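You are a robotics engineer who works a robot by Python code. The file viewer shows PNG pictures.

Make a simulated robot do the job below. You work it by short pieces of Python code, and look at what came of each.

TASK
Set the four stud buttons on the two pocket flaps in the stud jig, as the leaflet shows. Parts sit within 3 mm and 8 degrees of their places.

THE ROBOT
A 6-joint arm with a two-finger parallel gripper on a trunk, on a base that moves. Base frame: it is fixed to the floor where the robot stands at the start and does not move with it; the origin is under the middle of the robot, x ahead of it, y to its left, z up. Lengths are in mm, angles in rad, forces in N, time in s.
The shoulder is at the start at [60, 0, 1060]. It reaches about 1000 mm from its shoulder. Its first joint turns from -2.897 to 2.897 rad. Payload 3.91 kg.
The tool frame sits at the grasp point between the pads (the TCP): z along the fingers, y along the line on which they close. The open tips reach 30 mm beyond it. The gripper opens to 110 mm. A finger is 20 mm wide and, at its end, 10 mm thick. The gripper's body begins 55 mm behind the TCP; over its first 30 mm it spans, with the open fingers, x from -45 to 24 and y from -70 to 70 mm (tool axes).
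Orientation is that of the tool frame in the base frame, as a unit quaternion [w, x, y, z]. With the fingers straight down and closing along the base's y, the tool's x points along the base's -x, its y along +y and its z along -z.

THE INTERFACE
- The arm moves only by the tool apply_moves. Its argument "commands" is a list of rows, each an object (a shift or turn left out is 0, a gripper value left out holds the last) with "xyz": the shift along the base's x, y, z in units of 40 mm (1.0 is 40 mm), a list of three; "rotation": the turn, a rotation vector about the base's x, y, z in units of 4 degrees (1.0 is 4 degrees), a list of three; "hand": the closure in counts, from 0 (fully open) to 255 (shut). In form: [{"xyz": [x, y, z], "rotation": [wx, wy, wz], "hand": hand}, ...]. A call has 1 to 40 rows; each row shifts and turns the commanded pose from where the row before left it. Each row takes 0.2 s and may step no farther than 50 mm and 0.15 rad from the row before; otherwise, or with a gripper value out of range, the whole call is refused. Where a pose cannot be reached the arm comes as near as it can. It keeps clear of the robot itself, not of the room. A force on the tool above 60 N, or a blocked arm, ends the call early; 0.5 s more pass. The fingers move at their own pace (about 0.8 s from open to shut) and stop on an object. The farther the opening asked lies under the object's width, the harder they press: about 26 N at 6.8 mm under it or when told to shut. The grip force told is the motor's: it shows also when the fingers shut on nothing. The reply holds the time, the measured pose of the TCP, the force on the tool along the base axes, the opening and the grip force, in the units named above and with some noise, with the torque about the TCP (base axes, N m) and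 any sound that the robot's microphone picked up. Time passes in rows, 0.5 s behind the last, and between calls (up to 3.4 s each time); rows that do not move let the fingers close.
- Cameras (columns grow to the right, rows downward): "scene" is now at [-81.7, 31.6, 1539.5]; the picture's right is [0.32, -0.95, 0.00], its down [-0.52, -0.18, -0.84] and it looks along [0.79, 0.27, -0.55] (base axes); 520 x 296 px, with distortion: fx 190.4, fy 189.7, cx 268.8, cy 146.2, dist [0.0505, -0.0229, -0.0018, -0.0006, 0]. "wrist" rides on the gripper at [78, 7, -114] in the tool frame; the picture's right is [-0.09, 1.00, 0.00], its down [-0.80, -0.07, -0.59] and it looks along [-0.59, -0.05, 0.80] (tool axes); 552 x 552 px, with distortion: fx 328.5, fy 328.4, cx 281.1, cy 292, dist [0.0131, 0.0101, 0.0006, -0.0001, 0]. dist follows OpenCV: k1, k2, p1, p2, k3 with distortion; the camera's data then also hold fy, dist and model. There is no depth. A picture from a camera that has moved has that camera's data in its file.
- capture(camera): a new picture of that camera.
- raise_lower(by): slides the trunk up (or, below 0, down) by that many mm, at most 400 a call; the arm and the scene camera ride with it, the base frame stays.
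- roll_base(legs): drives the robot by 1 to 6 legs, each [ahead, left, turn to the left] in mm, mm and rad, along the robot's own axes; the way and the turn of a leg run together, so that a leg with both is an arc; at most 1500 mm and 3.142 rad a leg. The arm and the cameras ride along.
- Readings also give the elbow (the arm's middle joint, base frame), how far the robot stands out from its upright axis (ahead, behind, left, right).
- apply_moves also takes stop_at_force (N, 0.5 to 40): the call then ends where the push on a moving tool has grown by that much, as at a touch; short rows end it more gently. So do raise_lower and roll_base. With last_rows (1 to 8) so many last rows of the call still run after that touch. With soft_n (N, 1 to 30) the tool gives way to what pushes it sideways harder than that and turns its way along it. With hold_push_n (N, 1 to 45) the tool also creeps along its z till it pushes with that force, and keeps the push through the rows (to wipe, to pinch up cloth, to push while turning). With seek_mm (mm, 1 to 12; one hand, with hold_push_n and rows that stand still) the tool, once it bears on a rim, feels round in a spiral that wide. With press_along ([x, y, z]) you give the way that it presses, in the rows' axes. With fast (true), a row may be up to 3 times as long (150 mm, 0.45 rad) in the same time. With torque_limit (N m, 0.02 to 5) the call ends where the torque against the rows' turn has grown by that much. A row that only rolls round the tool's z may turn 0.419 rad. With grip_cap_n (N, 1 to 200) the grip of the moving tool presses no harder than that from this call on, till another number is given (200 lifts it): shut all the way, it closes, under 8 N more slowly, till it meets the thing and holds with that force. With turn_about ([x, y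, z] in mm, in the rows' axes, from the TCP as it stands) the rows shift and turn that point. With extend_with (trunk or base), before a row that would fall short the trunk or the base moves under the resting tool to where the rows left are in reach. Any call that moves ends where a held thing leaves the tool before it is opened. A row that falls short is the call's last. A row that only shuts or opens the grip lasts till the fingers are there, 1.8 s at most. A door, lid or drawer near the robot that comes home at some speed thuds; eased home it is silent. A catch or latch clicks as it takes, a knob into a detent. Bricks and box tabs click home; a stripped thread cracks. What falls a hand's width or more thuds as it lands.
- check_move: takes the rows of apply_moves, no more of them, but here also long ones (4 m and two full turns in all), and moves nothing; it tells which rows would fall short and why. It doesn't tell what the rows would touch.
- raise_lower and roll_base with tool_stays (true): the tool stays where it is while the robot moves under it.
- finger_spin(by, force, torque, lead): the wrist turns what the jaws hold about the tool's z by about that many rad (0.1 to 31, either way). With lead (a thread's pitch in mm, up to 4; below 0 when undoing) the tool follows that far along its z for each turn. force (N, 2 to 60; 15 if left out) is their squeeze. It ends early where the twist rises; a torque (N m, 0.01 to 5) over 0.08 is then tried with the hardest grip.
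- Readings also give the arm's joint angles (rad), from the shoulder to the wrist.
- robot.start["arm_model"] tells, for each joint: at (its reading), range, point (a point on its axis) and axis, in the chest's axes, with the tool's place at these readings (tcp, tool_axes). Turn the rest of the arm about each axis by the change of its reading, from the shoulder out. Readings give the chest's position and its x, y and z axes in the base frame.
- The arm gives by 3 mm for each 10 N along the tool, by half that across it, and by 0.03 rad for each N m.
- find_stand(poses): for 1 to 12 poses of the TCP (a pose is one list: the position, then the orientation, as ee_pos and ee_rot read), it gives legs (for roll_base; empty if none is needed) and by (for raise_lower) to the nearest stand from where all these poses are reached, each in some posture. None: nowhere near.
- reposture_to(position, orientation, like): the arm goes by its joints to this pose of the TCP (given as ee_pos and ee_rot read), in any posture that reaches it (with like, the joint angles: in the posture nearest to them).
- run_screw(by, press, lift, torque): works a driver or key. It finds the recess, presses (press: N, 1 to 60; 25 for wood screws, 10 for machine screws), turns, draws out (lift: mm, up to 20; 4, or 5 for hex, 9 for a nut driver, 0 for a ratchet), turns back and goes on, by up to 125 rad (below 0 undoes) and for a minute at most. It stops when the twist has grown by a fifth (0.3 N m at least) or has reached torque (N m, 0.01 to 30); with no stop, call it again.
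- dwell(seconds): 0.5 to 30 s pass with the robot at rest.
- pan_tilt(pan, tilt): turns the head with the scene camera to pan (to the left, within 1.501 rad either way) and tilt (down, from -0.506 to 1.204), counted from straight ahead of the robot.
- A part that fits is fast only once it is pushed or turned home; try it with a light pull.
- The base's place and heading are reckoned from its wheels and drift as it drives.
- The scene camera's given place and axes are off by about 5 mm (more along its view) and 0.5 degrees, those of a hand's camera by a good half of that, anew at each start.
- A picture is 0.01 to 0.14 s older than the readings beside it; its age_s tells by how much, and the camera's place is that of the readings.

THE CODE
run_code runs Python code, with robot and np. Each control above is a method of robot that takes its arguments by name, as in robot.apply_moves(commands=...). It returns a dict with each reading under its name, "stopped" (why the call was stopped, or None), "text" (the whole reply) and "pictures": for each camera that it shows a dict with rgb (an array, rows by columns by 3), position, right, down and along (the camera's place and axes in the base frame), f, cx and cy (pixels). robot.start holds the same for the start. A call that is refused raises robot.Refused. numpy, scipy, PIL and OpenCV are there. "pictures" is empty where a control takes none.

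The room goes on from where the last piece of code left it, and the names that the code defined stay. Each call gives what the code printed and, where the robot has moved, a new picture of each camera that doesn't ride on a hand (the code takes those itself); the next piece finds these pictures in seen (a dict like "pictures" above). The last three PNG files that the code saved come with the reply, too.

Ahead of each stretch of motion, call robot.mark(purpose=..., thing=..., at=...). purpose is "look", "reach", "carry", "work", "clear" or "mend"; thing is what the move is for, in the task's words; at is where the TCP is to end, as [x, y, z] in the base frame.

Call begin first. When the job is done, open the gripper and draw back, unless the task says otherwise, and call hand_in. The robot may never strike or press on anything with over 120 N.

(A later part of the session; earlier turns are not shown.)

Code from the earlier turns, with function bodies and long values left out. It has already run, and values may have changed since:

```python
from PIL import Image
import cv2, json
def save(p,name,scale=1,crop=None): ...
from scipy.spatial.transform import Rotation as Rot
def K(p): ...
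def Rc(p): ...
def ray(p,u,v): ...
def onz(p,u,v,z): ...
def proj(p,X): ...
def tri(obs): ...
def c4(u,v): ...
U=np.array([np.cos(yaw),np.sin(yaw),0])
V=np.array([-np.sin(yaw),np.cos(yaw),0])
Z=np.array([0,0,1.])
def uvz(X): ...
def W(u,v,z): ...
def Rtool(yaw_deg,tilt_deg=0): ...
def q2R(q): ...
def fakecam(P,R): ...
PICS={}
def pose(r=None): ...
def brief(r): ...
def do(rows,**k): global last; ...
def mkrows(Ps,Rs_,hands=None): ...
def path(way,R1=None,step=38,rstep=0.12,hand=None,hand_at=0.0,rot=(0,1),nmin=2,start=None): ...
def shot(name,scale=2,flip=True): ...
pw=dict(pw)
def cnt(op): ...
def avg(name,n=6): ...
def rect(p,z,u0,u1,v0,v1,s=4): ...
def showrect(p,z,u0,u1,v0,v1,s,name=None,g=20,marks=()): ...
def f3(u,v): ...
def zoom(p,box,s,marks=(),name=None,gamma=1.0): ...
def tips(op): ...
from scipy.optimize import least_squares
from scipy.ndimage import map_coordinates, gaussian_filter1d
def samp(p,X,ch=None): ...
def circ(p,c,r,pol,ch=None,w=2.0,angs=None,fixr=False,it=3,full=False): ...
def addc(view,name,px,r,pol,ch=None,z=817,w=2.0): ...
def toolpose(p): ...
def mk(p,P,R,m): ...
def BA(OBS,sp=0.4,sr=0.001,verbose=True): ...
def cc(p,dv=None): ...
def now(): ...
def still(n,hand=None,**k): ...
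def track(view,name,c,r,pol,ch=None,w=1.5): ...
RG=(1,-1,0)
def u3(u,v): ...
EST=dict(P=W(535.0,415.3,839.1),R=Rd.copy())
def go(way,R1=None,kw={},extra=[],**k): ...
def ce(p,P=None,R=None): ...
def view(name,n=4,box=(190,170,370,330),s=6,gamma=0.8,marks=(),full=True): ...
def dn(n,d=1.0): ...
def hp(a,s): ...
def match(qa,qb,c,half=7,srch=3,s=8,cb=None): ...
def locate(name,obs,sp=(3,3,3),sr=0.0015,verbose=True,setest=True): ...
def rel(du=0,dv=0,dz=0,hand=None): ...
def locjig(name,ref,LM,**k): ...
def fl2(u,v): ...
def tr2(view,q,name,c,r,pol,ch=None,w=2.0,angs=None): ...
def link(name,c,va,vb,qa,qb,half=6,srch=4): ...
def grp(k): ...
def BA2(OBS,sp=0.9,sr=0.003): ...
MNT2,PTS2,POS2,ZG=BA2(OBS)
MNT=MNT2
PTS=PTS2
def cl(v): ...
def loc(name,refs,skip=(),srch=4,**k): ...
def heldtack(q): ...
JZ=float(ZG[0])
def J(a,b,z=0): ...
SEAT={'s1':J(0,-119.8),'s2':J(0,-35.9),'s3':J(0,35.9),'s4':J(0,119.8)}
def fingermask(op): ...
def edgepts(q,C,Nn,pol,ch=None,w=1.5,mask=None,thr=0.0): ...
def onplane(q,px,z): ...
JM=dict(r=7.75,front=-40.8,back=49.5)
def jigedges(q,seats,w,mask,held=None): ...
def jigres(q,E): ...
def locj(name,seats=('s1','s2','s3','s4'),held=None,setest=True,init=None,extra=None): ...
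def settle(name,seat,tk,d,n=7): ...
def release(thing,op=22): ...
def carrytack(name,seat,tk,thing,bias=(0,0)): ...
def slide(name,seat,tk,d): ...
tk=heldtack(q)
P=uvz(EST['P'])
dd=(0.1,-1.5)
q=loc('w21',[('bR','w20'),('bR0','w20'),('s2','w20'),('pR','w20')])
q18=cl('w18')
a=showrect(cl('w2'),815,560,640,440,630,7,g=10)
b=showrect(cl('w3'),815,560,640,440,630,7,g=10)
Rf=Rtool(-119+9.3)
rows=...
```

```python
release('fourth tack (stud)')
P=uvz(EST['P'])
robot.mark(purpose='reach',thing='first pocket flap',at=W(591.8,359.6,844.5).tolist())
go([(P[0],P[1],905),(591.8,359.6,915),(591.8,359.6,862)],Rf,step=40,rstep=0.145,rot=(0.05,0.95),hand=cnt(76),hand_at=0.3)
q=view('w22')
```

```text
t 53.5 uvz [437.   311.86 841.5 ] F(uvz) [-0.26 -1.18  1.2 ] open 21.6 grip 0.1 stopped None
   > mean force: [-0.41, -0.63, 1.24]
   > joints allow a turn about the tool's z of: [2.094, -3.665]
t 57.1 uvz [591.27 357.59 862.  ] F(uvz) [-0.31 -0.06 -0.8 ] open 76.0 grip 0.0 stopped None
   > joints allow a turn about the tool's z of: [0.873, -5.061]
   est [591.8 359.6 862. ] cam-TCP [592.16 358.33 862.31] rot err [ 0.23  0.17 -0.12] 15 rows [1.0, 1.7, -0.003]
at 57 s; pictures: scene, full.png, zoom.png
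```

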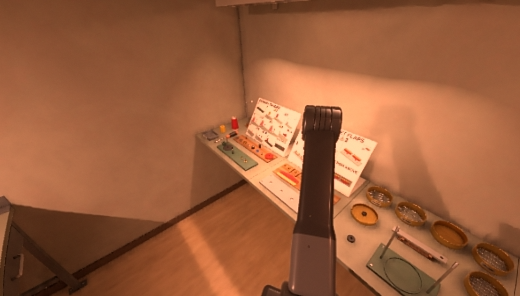

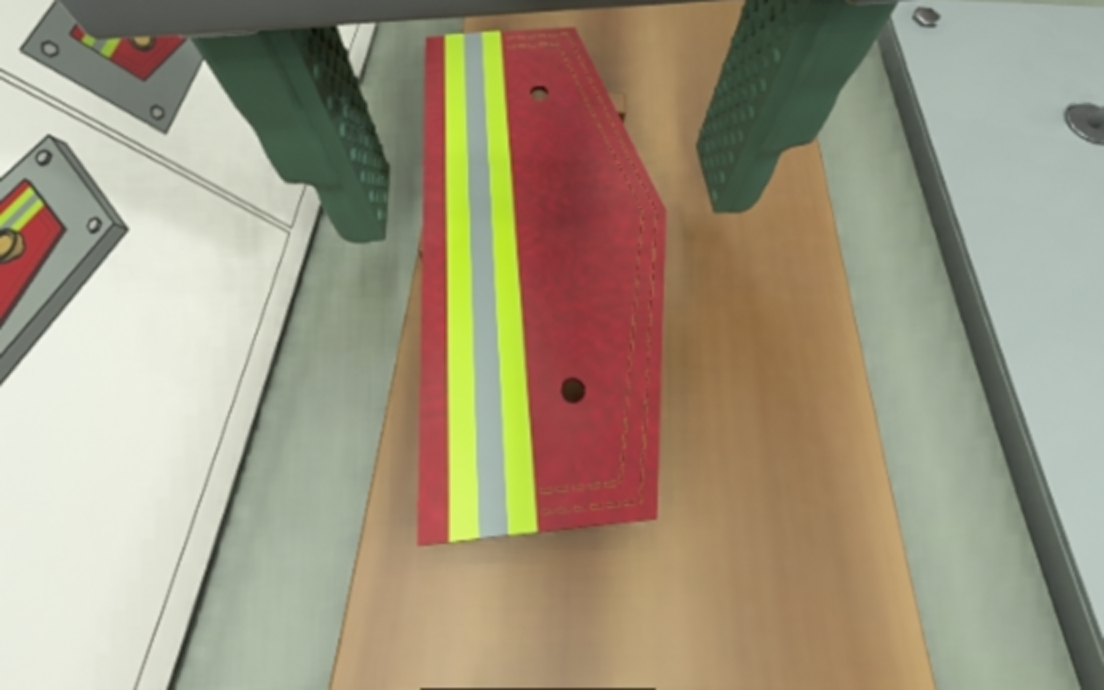

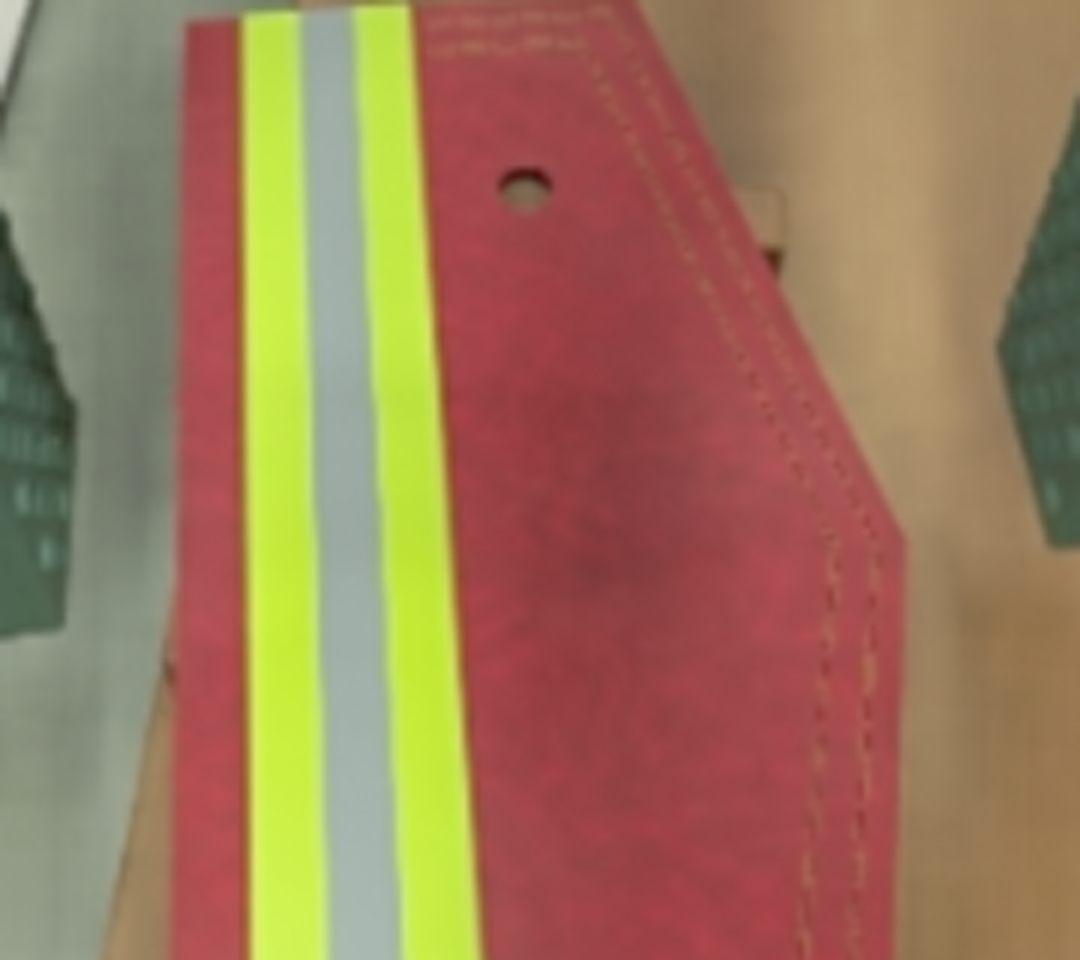

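```python
p=PICS['w22']; Pm,Rm=toolpose(p); q=ce(p,0.5*(Pm+p['estP']),Rot.from_matrix([Rm,p['estR']]).mean().as_matrix())
h1=circ(q,PTS['hR1'],2.5,1,RG,2.0); h2=circ(q,PTS['hR2'],2.5,1,RG,2.0); print(h1,h2,np.linalg.norm(h1[0]-h2[0]))
cen=(h1[0]+h2[0])/2; bb=(h2[0]-h1[0])[:2]; bb/=np.linalg.norm(bb); aa=np.array([bb[1],-bb[0]]); print(cen,np.degrees(np.arctan2(aa[1],aa[0])))
for px in((426,37),(576,27),(666,209),(657,519),(417,546),(445,36),(501,31),(449,542),(537,531)):
    X=uvz(onz(q,*fl2(*px),ZG[5]))-cen; print(px,round(X[:2]@aa,2),round(X[:2]@bb,2))
```

```text
(array([597.11, 318.33, 817.25]), np.float64(2.488683945547976), np.float64(0.04987984439564097), np.int64(60)) (array([583.08, 401.15, 817.25]), np.float64(2.5449533093981964), np.float64(0.04901120399712311), np.int64(60)) 83.99671313970944
[590.09 359.74 817.25] 9.615902591758383
(426, 37) 33.86 -67.59
(576, 27) -14.42 -67.49
(666, 209) -30.09 -0.44
(657, 519) -14.01 67.63
(417, 546) 34.09 67.67
(445, 36) 27.81 -67.47
(501, 31) 9.84 -67.98
(449, 542) 27.8 67.62
(537, 531) 10.27 67.45
at 57 s; pictures: none, as the robot has not moved
```

```python
EST['P']=q['P'].copy(); p['locP'],p['locR']=q['P'],q['R']
g=cen[:2]+2*aa; tg=(g[0],g[1],844.0)
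robot.mark(purpose='reach',thing='first pocket flap',at=W(*tg).tolist())
go([(tg[0],tg[1],853),tg],Rtool(-119+9.6),step=8,extra=[rel(),rel(hand=255),rel(hand=255),rel(hand=255)],kw=dict(grip_cap_n=20))
q=view('w23',box=(150,180,400,345),s=5)
```

```text
t 59.5 uvz [593.45 360.05 844.  ] F(uvz) [6.69 1.54 0.2 ] open 63.2 grip 17.4 stopped None
   > mean force: [3.6, -0.92, -0.03]
   > joints allow a turn about the tool's z of: [0.873, -5.061]
   est [592.06 360.08 844.  ] cam-TCP [594.85 360.24 843.76] rot err [0.24 0.07 0.04] 8 rows [1.1, 1.7, -0.003]
at 60 s; pictures: scene, full.png, zoom.png
```

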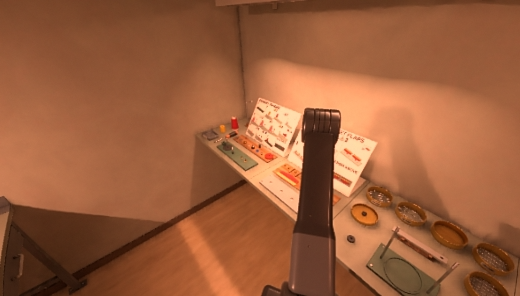

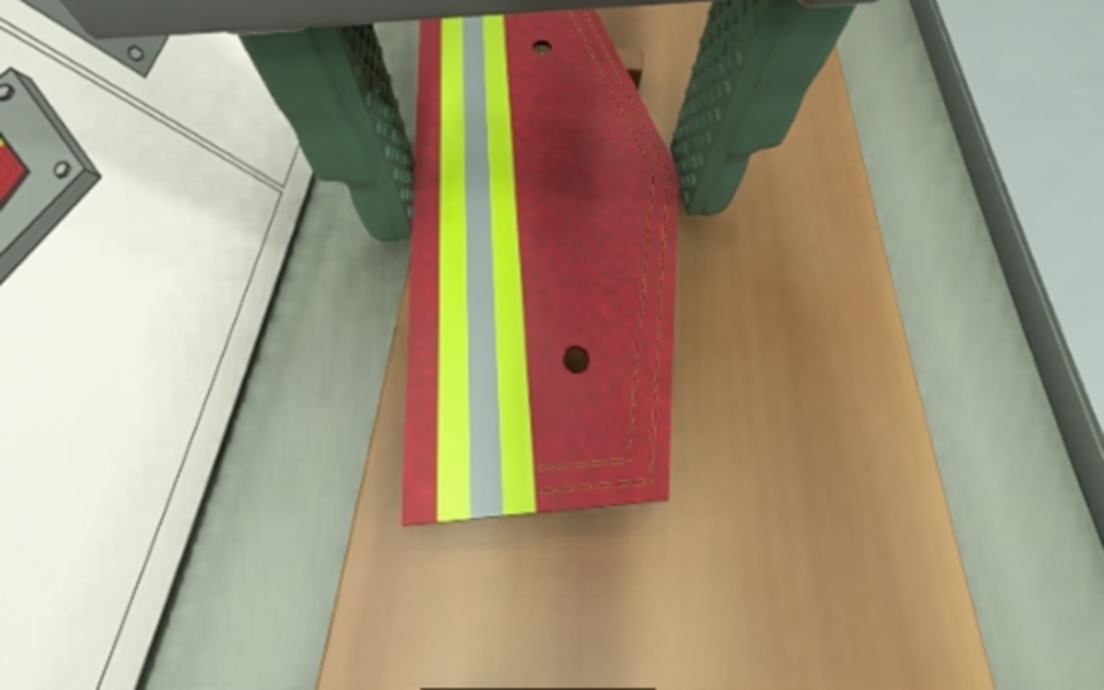

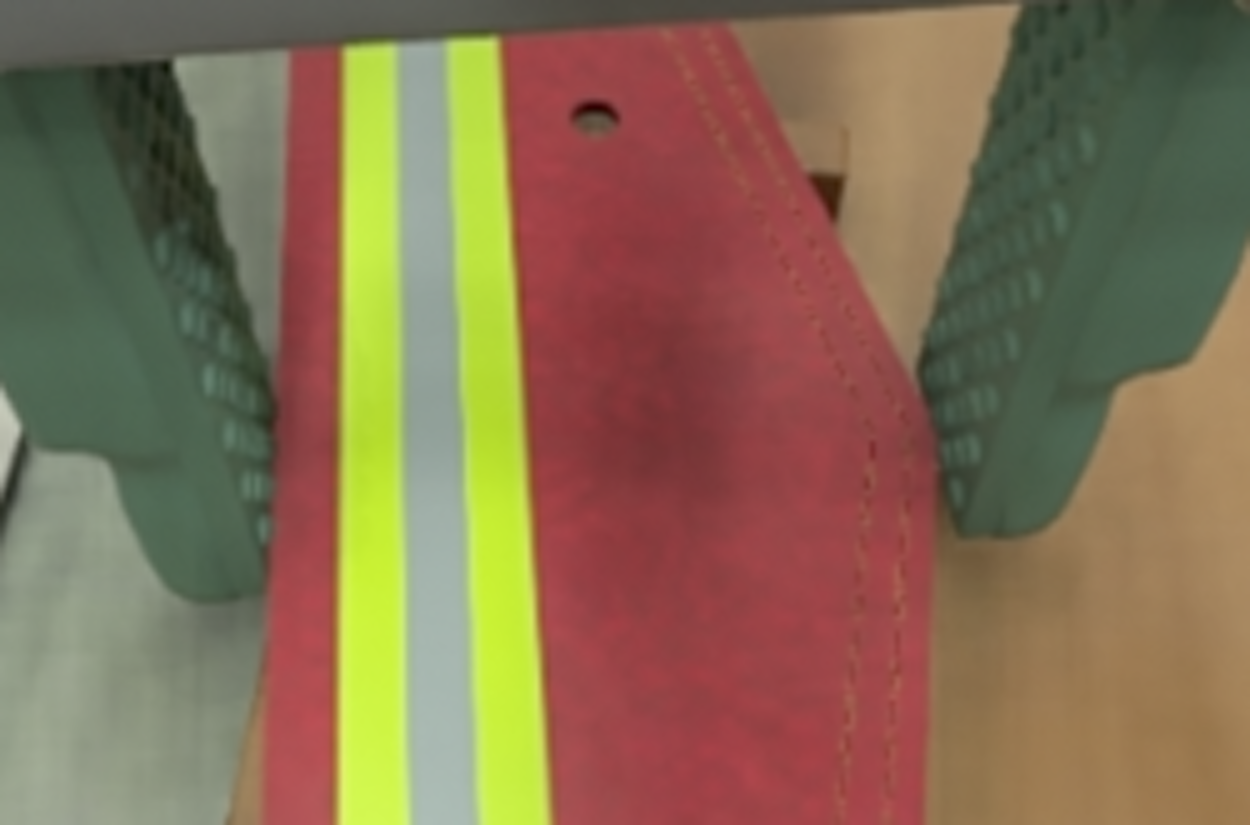

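```python
def tcam(name):
    q=mk(PICS[name],np.zeros(3),np.eye(3),MNT); return q
def flapmodel():
    pts=[];nrm=[];lab=[]
    def seg(A,B,n,l,st=2.0):
        A=np.array(A,float);B=np.array(B,float);L=np.linalg.norm(B-A)
        for t in np.arange(3,L-2.9,st): pts.append(A+(B-A)*t/L); nrm.append(np.array(n)/np.linalg.norm(n)); lab.append(l)
    seg((34,-67.5),(34,67.5),(1,0),'edge')
    seg((27.85,-67.5),(27.85,67.5),(-1,0),'str1'); seg((10.15,-67.5),(10.15,67.5),(1,0),'str2')
    for s in(-1,1):
        seg((-14,s*67.5),(-30,0),(-67.5,s*16),'sl%d'%s); seg((-14,s*67.5),(10,s*67.5),(0,s),'end%d'%s,1.0)
        for an in np.radians(np.arange(0,360,15)):
            d=np.array([np.cos(an),np.sin(an)]); pts.append(np.array([0,s*42])+2.5*d); nrm.append(-d); lab.append('h%d'%s)
    return np.array(pts),np.array(nrm),np.array(lab)
FP,FN,FL=flapmodel()
def flapfit(q,O,A,mask=None,ws=(2.2,1.2,0.8),flat=False,noholes=False):
    """O origin, A 3x3 (a,b,up) in the frame of camera q; returns refined O,A"""
    for w in ws:
        ts=np.arange(-w,w+1e-6,0.05); X=O+(FP[:,None,:]+FN[:,None,:]*ts[None,:,None])@A[:,:2].T
        uv=proj(q,X.reshape(-1,3)); im=np.asarray(q['rgb'],np.float32); red=(im[...,0]-im[...,1])/(im[...,0]+im[...,1]+20); gr=im[...,1]
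        I=map_coordinates(red,[uv[:,1],uv[:,0]],order=3,mode='nearest').reshape(X.shape[:2])
        I2=-map_coordinates(gr,[uv[:,1],uv[:,0]],order=3,mode='nearest').reshape(X.shape[:2])/400
        I3=map_coordinates(im[...,0]-im[...,1],[uv[:,1],uv[:,0]],order=3,mode='nearest').reshape(X.shape[:2])/200
        st=np.char.startswith(FL,'str'); I=np.where(st[:,None],I2,I3)
        G=-gaussian_filter1d(I,3,axis=1,order=1,mode='nearest')*20; j=G.argmax(1); ok=(j>2)&(j<len(ts)-3)&(G.max(1)>0.05)
        uv=uv.reshape(len(FP),len(ts),2); px=uv[np.arange(len(FP)),j]; ok&=(px>4).all(1)&(px[:,0]<547)&(px[:,1]<325)
        if noholes: ok&=~np.char.startswith(FL,'h')
        if mask is not None:
            pe=np.clip(px.round().astype(int),0,551); ok&=mask[pe[:,1],pe[:,0]]==0
        n=cv2.undistortPoints(px[ok].reshape(-1,1,2),K(q),np.array(q['dist'],float))[:,0]; d=np.c_[n,np.ones(len(n))]@Rc(q).T; o=np.array(q['position'])
        def res(x):
            A2=A@Rot.from_rotvec(x[3:]).as_matrix(); O2=O+A@x[:3]; Xp=o+d*(((O2-o)@A2[:,2])/(d@A2[:,2]))[:,None]; ab=(Xp-O2)@A2[:,:2]
            return np.r_[((ab-FP[ok])*FN[ok]).sum(1)/0.12,x[2]/(0.01 if flat else 5),x[3:5]/(1e-5 if flat else 0.05)]
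        s=least_squares(res,np.zeros(6),x_scale=[1,1,1,.02,.02,.02],loss='cauchy',f_scale=1.5 if w<2 else 4); x=s.x
        O=O+A@x[:3]; A=A@Rot.from_rotvec(x[3:]).as_matrix()
    r=s.fun[:-3]*0.12; print({l:(int((FL[ok]==l).sum()),round(float(np.median(r[FL[ok]==l])),2)) for l in sorted(set(FL[ok].tolist()))})
    return O,A
def showflap(O,A,A0): print('flap origin',O,'rot (about a,b,up) deg',np.degrees(Rot.from_matrix(A0.T@A).as_rotvec()))
# flap axes in the tool frame when the camera is on the flap's +b side: a=+y, b=+x, up=-z
At0=np.array([[0,1,0],[1,0,0],[0,0,-1.]]).T; print(np.linalg.det(At0))
O22,A22=flapfit(tcam('w22'),np.array([0,-2,45.]),At0,fingermask(76)); showflap(O22,A22,At0)
O23,A23=flapfit(tcam('w23'),np.array([0,-2,26.7]),At0,fingermask(63.2)); showflap(O23,A23,At0)
```

```text
1.0
{'edge': (64, 0.05), 'end1': (19, -0.0), 'h-1': (24, -0.0), 'h1': (24, -0.05), 'sl-1': (29, 0.05), 'sl1': (32, -0.0), 'str1': (64, 0.05), 'str2': (63, -0.0)}
flap origin [ 1.07 -1.59 44.64] rot (about a,b,up) deg [-0.07 -0.8   0.39]
{'edge': (41, 0.05), 'end1': (19, 0.0), 'h-1': (14, 0.01), 'h1': (24, -0.05), 'sl-1': (17, 0.0), 'sl1': (29, 0.0), 'str1': (54, 0.05), 'str2': (54, -0.0)}
flap origin [-0.71 -2.25 26.36] rot (about a,b,up) deg [-0.29 -1.72 -0.2 ]
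at 60 s; pictures: none, as the robot has not moved
```

```python
Rp=Rtool(-119-0.1+0.2)
EST['P']=W(592.8,360.0,843.7)
robot.mark(purpose='carry',thing='first pocket flap',at=W(434.5,354.2,841).tolist())
go([(592.8,360,880),(585,360,885),(500,354.5,880),(469,354.5,858)],Rp,step=28,rot=(0.2,0.9))
q=view('w24',box=(150,180,400,345),s=5)
O24,A24=flapfit(tcam('w24'),O23,A23,fingermask(63.2),noholes=True); showflap(O24,A24,At0)
```

```text
t 61.6 uvz [466.29 354.51 857.4 ] F(uvz) [-0.32  0.17 -0.3 ] open 63.2 grip 17.4 stopped None
   > joints allow a turn about the tool's z of: [0.524, -5.236]
   est [469.  354.5 858. ] cam-TCP [468.69 355.36 858.95] rot err [ 0.18  0.2  -0.03] 8 rows [1.0, 1.7, -0.003]
{'edge': (41, 0.05), 'end1': (19, -0.0), 'sl-1': (17, -0.0), 'sl1': (29, 0.0), 'str1': (54, 0.05), 'str2': (54, 0.0)}
flap origin [-0.69 -2.25 26.5 ] rot (about a,b,up) deg [-0.26 -1.86 -0.21]
at 62 s; pictures: scene, full.png, zoom.png
```

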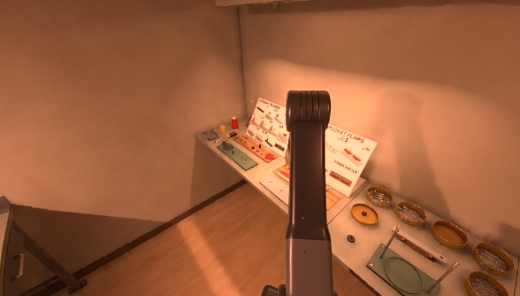

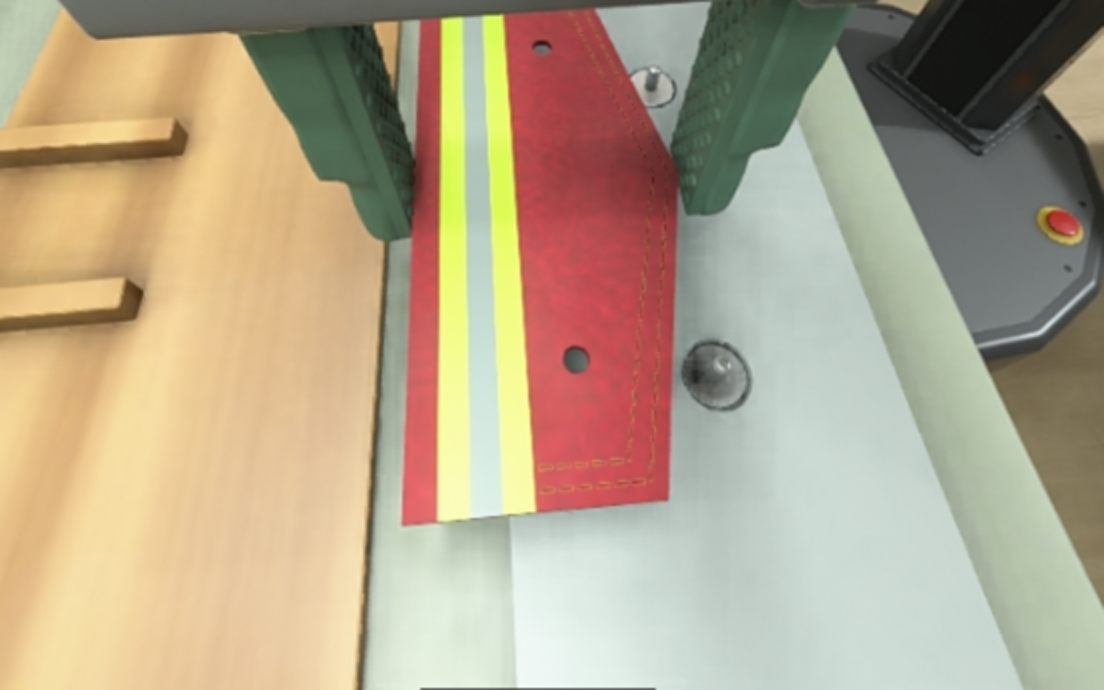

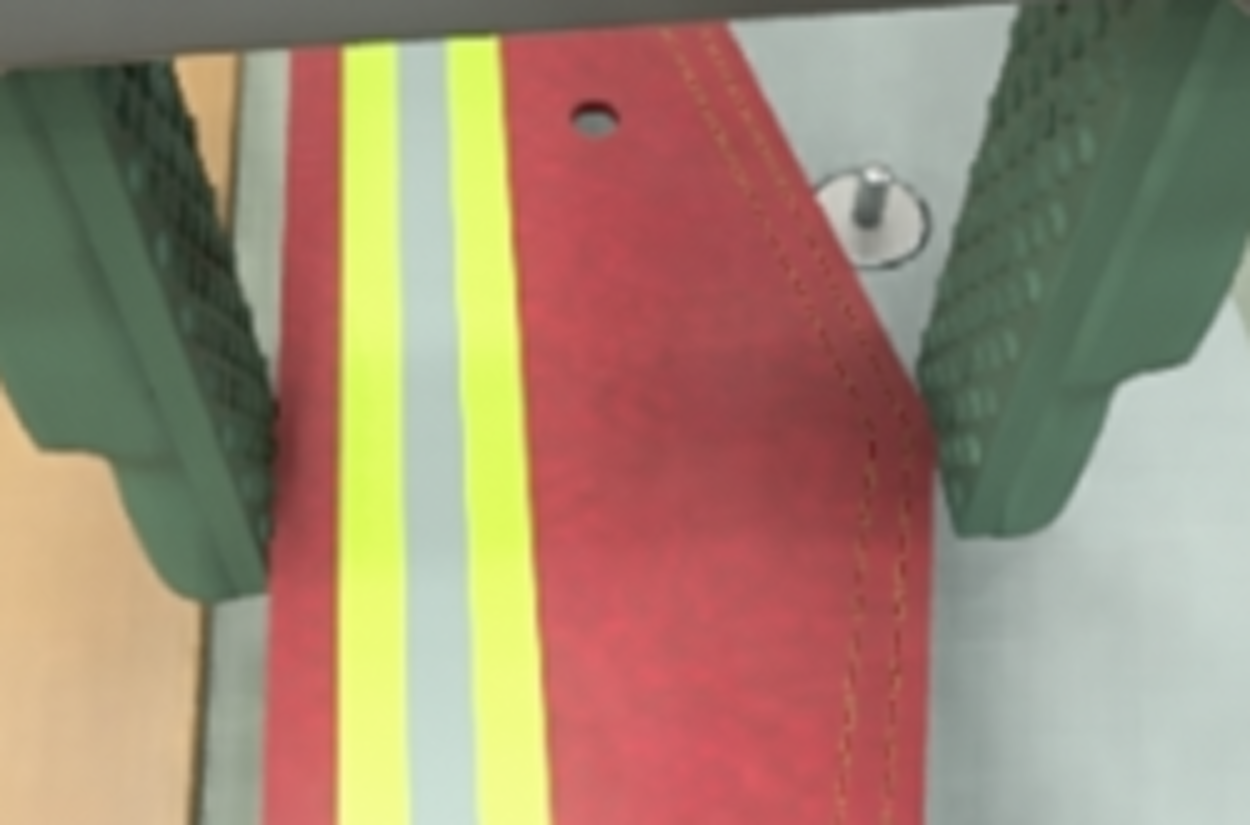

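```python
def flapmask(O,A,grow=1.5):
    m=np.zeros((552,552),np.uint8); t=mk(pw,np.zeros(3),np.eye(3),MNT); g=grow
    poly=np.array([(34+g,-67.5-g),(34+g,67.5+g),(-14-g,67.5+g),(-30-g,0),(-14-g,-67.5-g)])
    cv2.fillConvexPoly(m,proj(t,O+poly@A[:,:2].T).round().astype(np.int32),1); return m
def jigedges(q,seats,w,mask,held=None):
    E=[]; an=np.radians(np.arange(0,360,5)); D=np.c_[np.cos(an),np.sin(an)]; cu=uvz(q['position'])[0]
    for k in seats:
        c=SEAT[k]; px,_=edgepts(q,np.c_[c[:2]+JM['r']*D,np.full(len(D),JZ)],D,1,None,min(w,1.5),mask,6)
        if len(px)>12: E.append((k,px))
    bs=np.arange(-160,161,2.); N=np.tile([1.,0],(len(bs),1))
    px,_=edgepts(q,np.array([J(JM['front'],b) for b in bs]),N,1,(-0.3,0,1),w,mask,3)
    if len(px)>5: E.append(('front',px))
    px,_=edgepts(q,np.array([J(JM['back'],b) for b in bs]),N,-1,(-0.3,0,1),w,mask,3)
    if len(px)>5: E.append(('back',px))
    return E
q=locj('w24',('s1','s2'),extra=flapmask(O24,A24))
def flapworld(q,O,A): 
    Ow=q['P']+q['R']@O; Aw=q['R']@A
    print('holes',uvz(Ow-42*Aw[:,1]),uvz(Ow+42*Aw[:,1]),'flap rot (u,v,z) deg',np.degrees(Rot.from_matrix(np.c_[U,V,Z].T@Aw).as_rotvec())); return Ow,Aw
Ow,Aw=flapworld(q,O24,A24)
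a=showrect(q,JZ,420,444,384,408,24,g=4,marks=[(*SEAT['s2'][:2],7.75),(*SEAT['s2'][:2],0.2)]); b=showrect(q,JZ,420,444,300,324,24,g=4,marks=[(*SEAT['s1'][:2],7.75),(*SEAT['s1'][:2],0.2)])
c_=showrect(q,JZ+8.5,420,444,384,408,24,g=4,marks=[(*SEAT['s2'][:2],2)]); d_=showrect(q,JZ+8.5,420,444,300,324,24,g=4,marks=[(*SEAT['s1'][:2],2)])
Image.fromarray(np.vstack([np.hstack([a,b]),np.hstack([c_,d_])])).save('a.png')
```

```text
w24 located [466.98 353.55 858.39] rot vs est [ 0.53 -0.37 -0.33] [('s1', 32, 0.28, 0.17), ('s2', 64, -0.0, 0.2), ('front', 53, 0.0, 0.07), ('back', 12, -0.06, 0.06)]
holes [464.57 311.11 831.66] [465.22 395.11 832.07] flap rot (u,v,z) deg [ 0.27 -2.22 -0.45]
at 62 s; pictures: a.png
```

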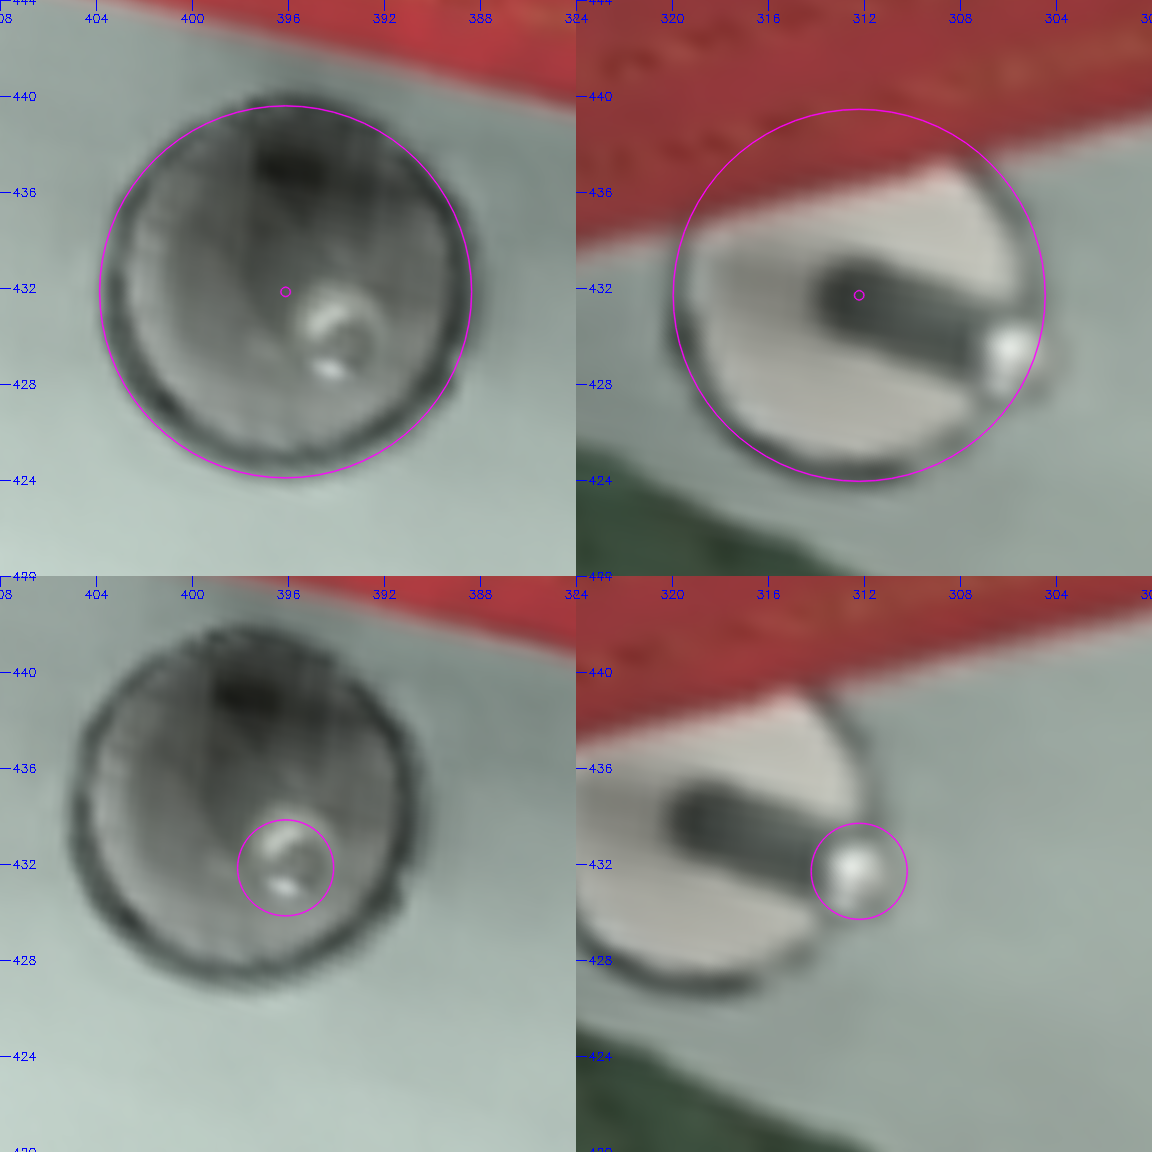

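```python
PIN={'s1':np.array([431.7,312.2]),'s2':np.array([432.2,396.0])}
P=uvz(EST['P']); d=np.r_[(PIN['s1']+PIN['s2'])/2,823.9]-uvz(Ow); tg=P+d; print(d,tg)
go([(tg[0]+2,tg[1],P[2]),(tg[0],tg[1],tg[2]+5),tuple(tg)],step=12)
view('w25',box=(150,180,400,345),s=5)
def holezoom(name,O,A,q=None,pins=(),s=16):
    t=tcam(name); ims=[]
    for sg in(1,-1):
        c=proj(t,O+sg*42*A[:,1])[0].round().astype(int); m=[] if q is None else proj(q,[W(*p_,819.5) for p_ in pins])
        ims.append(zoom(t,(c[0]-16,c[1]-16,c[0]+16,c[1]+16),s,m,gamma=0.6)[::-1,::-1])
    Image.fromarray(np.hstack(ims)).save('zoom.png')
O25,A25=flapfit(tcam('w25'),O24,A24,fingermask(63.2),noholes=True); showflap(O25,A25,At0)
q=locj('w25',(),extra=flapmask(O25,A25)); Ow,Aw=flapworld(q,O25,A25)
holezoom('w25',O25,A25,q,[PIN['s1'],PIN['s2']])
```

```text
[-32.95   0.99  -7.97] [434.03 354.54 850.42]
t 63.2 uvz [435.07 354.12 849.3 ] F(uvz) [0.19 0.68 0.  ] open 63.2 grip 16.9 stopped None
   > joints allow a turn about the tool's z of: [0.524, -5.411]
   est [434.03 354.54 850.42] cam-TCP [437.56 353.74 848.07] rot err [ 0.09  0.22 -0.08] 4 rows [1.0, 1.7, -0.003]
{'edge': (41, 0.05), 'end1': (19, 0.0), 'sl-1': (17, -0.0), 'sl1': (29, 0.0), 'str1': (54, 0.05), 'str2': (54, 0.0)}
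flap origin [-0.7  -2.25 26.48] rot (about a,b,up) deg [-0.29 -1.73 -0.2 ]
w25 located [436.28 354.14 849.49] rot vs est [-0.08  0.11 -0.06] [('front', 46, -0.0, 0.06), ('back', 40, -0.0, 0.06)]
holes [433.86 311.4  823.29] [434.1  395.4  822.75] flap rot (u,v,z) deg [-0.37 -1.62 -0.16]
at 63 s; pictures: scene, full.png, zoom.png
```

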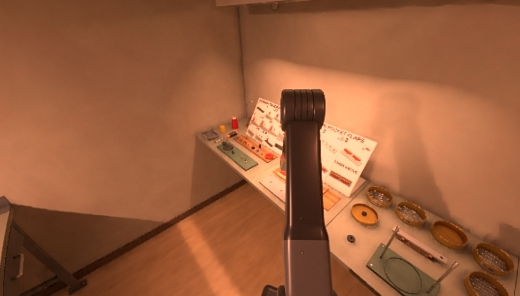

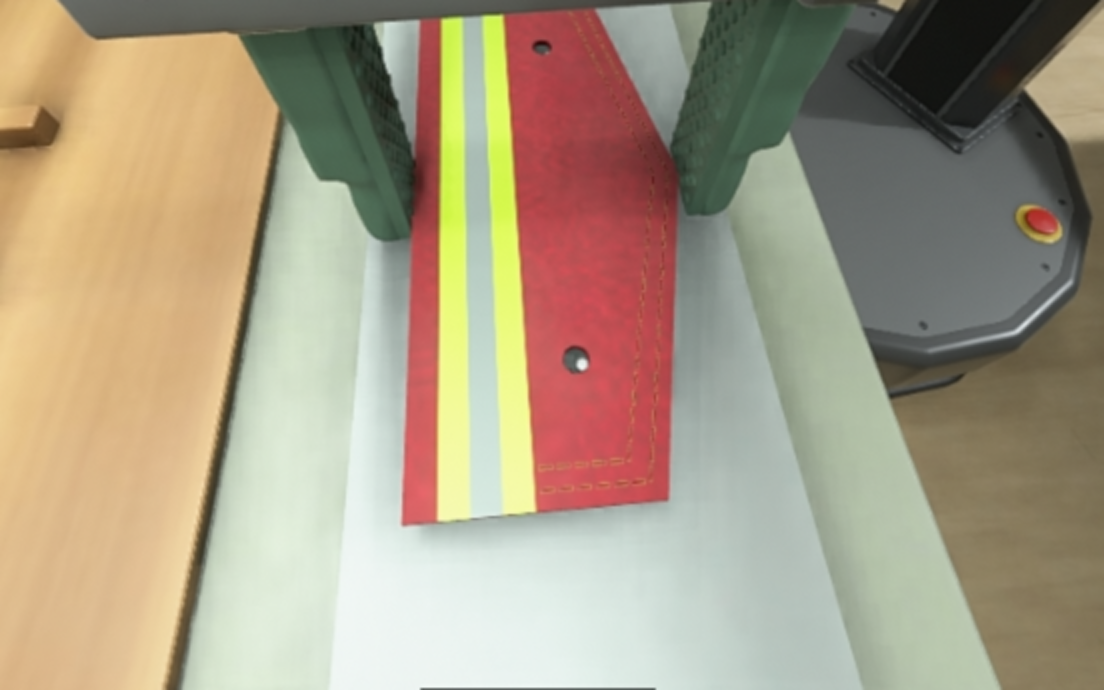

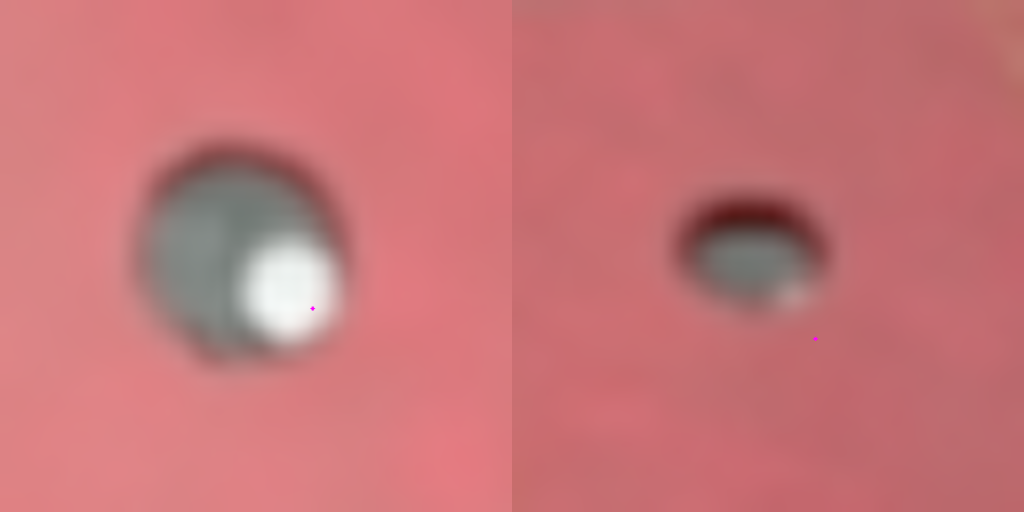

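```python
P=uvz(EST['P'])
r=do([rel(-0.9,0.1,0),rel(-0.5,0,-0.3)]+dn(12,1.0),stop_at_force=3)
EST['P']=W(P[0]-1.4,P[1]+0.1,uvz(r['ee_pos'])[2])
view('w26',box=(150,180,400,345),s=5)
O26,A26=flapfit(tcam('w26'),O25,A25,fingermask(63.2),noholes=True); showflap(O26,A26,At0)
q=locj('w26',(),extra=flapmask(O26,A26)); Ow,Aw=flapworld(q,O26,A26)
holezoom('w26',O26,A26,q,[PIN['s1'],PIN['s2']])
```

```text
t 64.9 uvz [434.09 355.07 846.7 ] F(uvz) [-0.45 -0.02 -0.1 ] open 63.2 grip 16.9 stopped stopped in row 6: the force on the tool changed by as much as was asked; the commanded pose now lies on the row's line, as far along as the tool got
   > joints allow a turn about the tool's z of: [0.524, -5.411]
   > stopped in row 6: the force on the tool changed by as much as was asked; the commanded pose now lies on the row's line, as far along as the tool got
{'edge': (41, 0.05), 'end1': (19, -0.01), 'sl-1': (17, 0.0), 'sl1': (29, -0.0), 'str1': (54, 0.05), 'str2': (54, -0.0)}
flap origin [-0.7  -2.25 26.49] rot (about a,b,up) deg [-0.33 -1.71 -0.2 ]
w26 located [434.71 355.15 847.46] rot vs est [-0.04  0.11 -0.07] [('front', 46, 0.0, 0.05), ('back', 39, 0.0, 0.06)]
holes [432.29 312.43 821.25] [432.54 396.43 820.71] flap rot (u,v,z) deg [-0.37 -1.6  -0.17]
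at 65 s; pictures: scene, full.png, zoom.png
```

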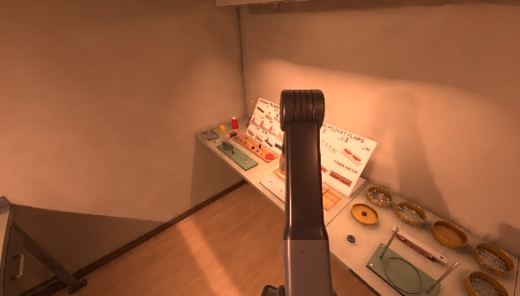

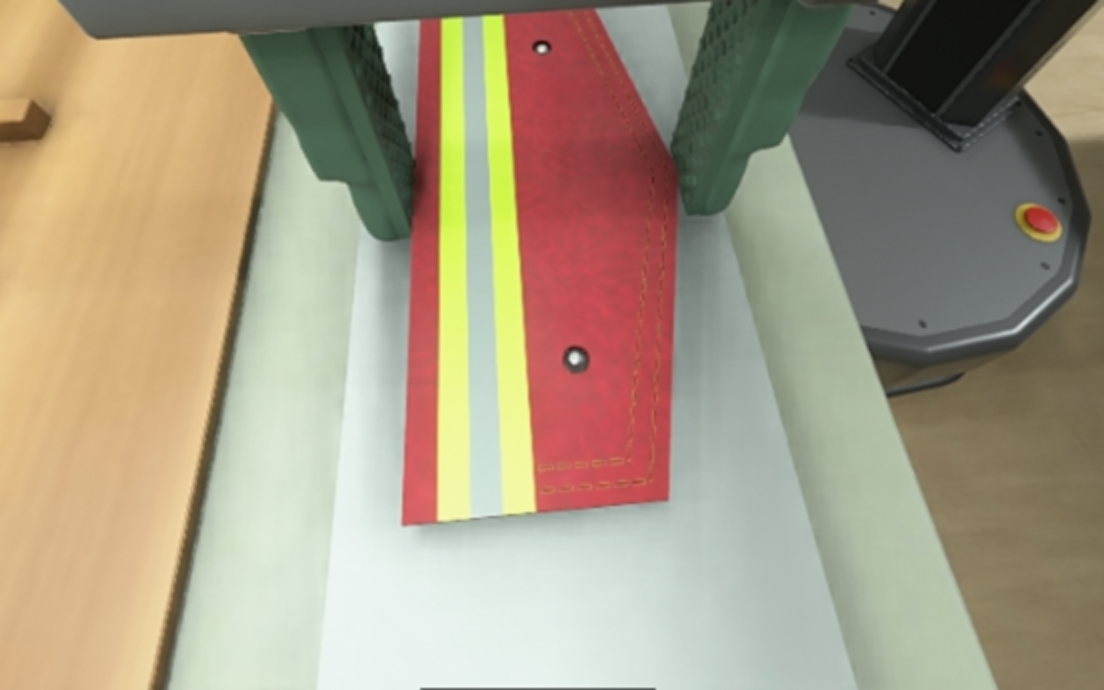

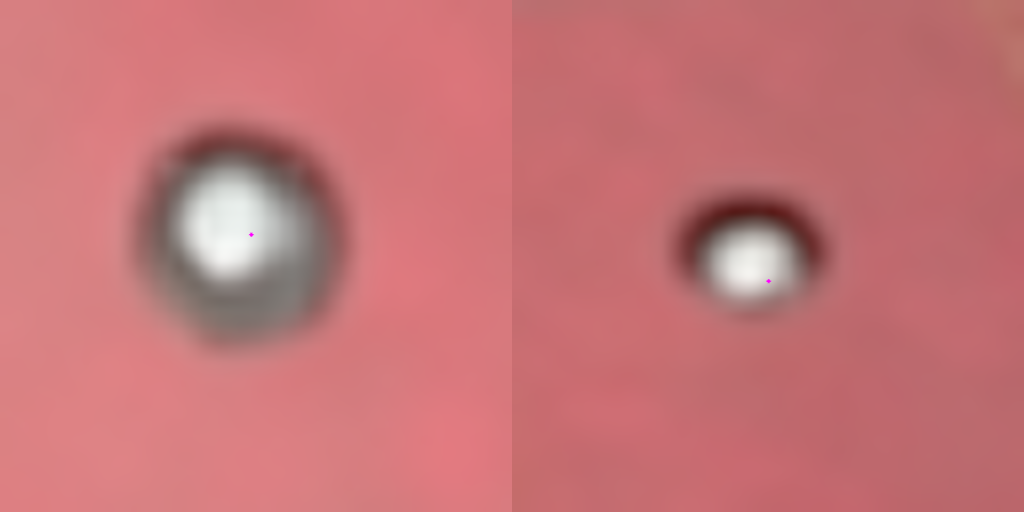

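```python
P=uvz(EST['P'])
r=do([rel(0.2,-0.5,-0.2)]+dn(10,1.0),stop_at_force=5)
EST['P']=W(P[0]+0.2,P[1]-0.5,uvz(r['ee_pos'])[2])
view('w27',box=(150,180,400,345),s=5)
O27,A27=flapfit(tcam('w27'),O25,A25,fingermask(63.2),noholes=True); showflap(O27,A27,At0)
q=locj('w27',(),extra=flapmask(O27,A27)); Ow,Aw=flapworld(q,O27,A27)
holezoom('w27',O27,A27,q,[PIN['s1'],PIN['s2']])
```

```text
t 67.2 uvz [433.64 354.02 842.3 ] F(uvz) [-0.66 -0.25 -0.1 ] open 63.2 grip 17.1 stopped stopped in row 9: the force on the tool changed by as much as was asked; the commanded pose now lies on the row's line, as far along as the tool got
   > joints allow a turn about the tool's z of: [0.524, -5.411]
   > stopped in row 9: the force on the tool changed by as much as was asked; the commanded pose now lies on the row's line, as far along as the tool got
{'edge': (41, 0.05), 'end1': (19, -0.0), 'sl-1': (17, -0.0), 'sl1': (29, -0.0), 'str1': (54, 0.05), 'str2': (54, 0.0)}
flap origin [-0.72 -2.25 26.47] rot (about a,b,up) deg [-0.32 -1.74 -0.19]
w27 located [434.18 354.6  842.14] rot vs est [-0.06  0.13 -0.06] [('front', 42, 0.0, 0.05), ('back', 40, -0.0, 0.06)]
holes [431.75 311.86 815.95] [431.99 395.85 815.41] flap rot (u,v,z) deg [-0.37 -1.62 -0.15]
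at 67 s; pictures: scene, full.png, zoom.png
```

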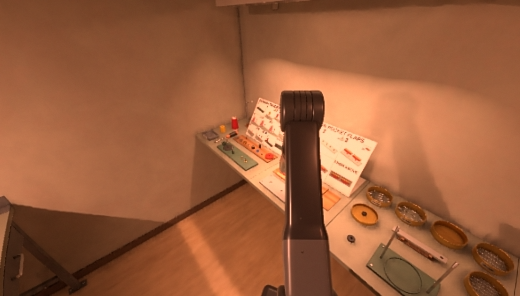

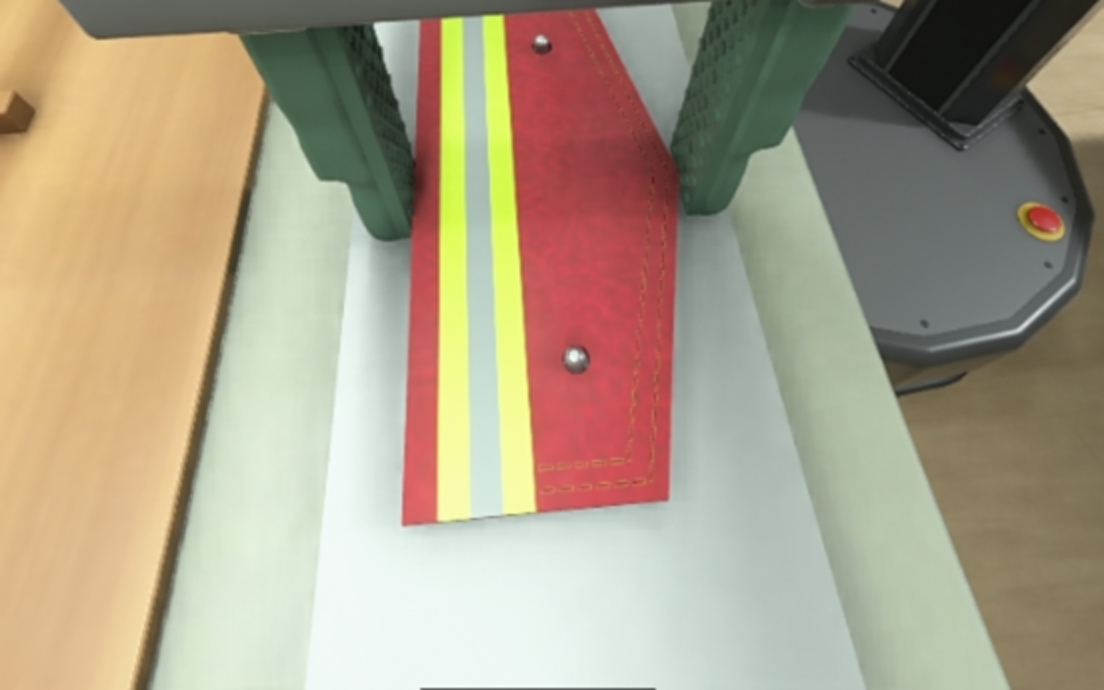

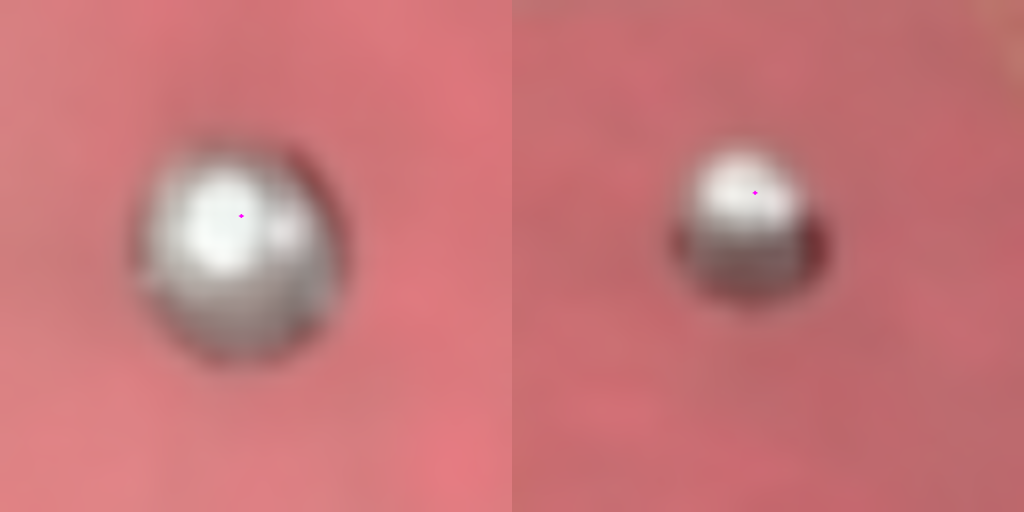

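```python
release('first pocket flap',75)
view('w28',box=(150,180,400,345),s=5)
O28,A28=flapfit(tcam('w28'),O27+[0,0,2.2],A27,fingermask(75),noholes=True); showflap(O28,A28,At0)
q=locj('w28',(),extra=flapmask(O28,A28),init=EST['P']); Ow,Aw=flapworld(q,O28,A28)
holezoom('w28',O28,A28,q,[PIN['s1'],PIN['s2']])
```

```text
t 68.0 uvz [434.08 355.29 842.2 ] F(uvz) [-2.31  0.66  2.1 ] open 74.8 grip 0.2 stopped None
   > mean force: [-1.0, -0.28, 1.39]
   > joints allow a turn about the tool's z of: [0.524, -5.411]
{'edge': (56, 0.01), 'end1': (19, 0.01), 'sl-1': (20, -0.0), 'sl1': (32, -0.0), 'str1': (56, 0.05), 'str2': (55, 0.0)}
flap origin [-1.   -2.25 28.7 ] rot (about a,b,up) deg [ 0.09 -0.2  -0.22]
w28 located [434.54 354.6  842.05] rot vs est [-0.1   0.07 -0.08] [('front', 49, -0.0, 0.05), ('back', 41, -0.0, 0.08)]
holes [432.12 311.55 813.36] [432.41 395.55 813.35] flap rot (u,v,z) deg [-0.01 -0.13 -0.2 ]
at 68 s; pictures: scene, full.png, zoom.png
```

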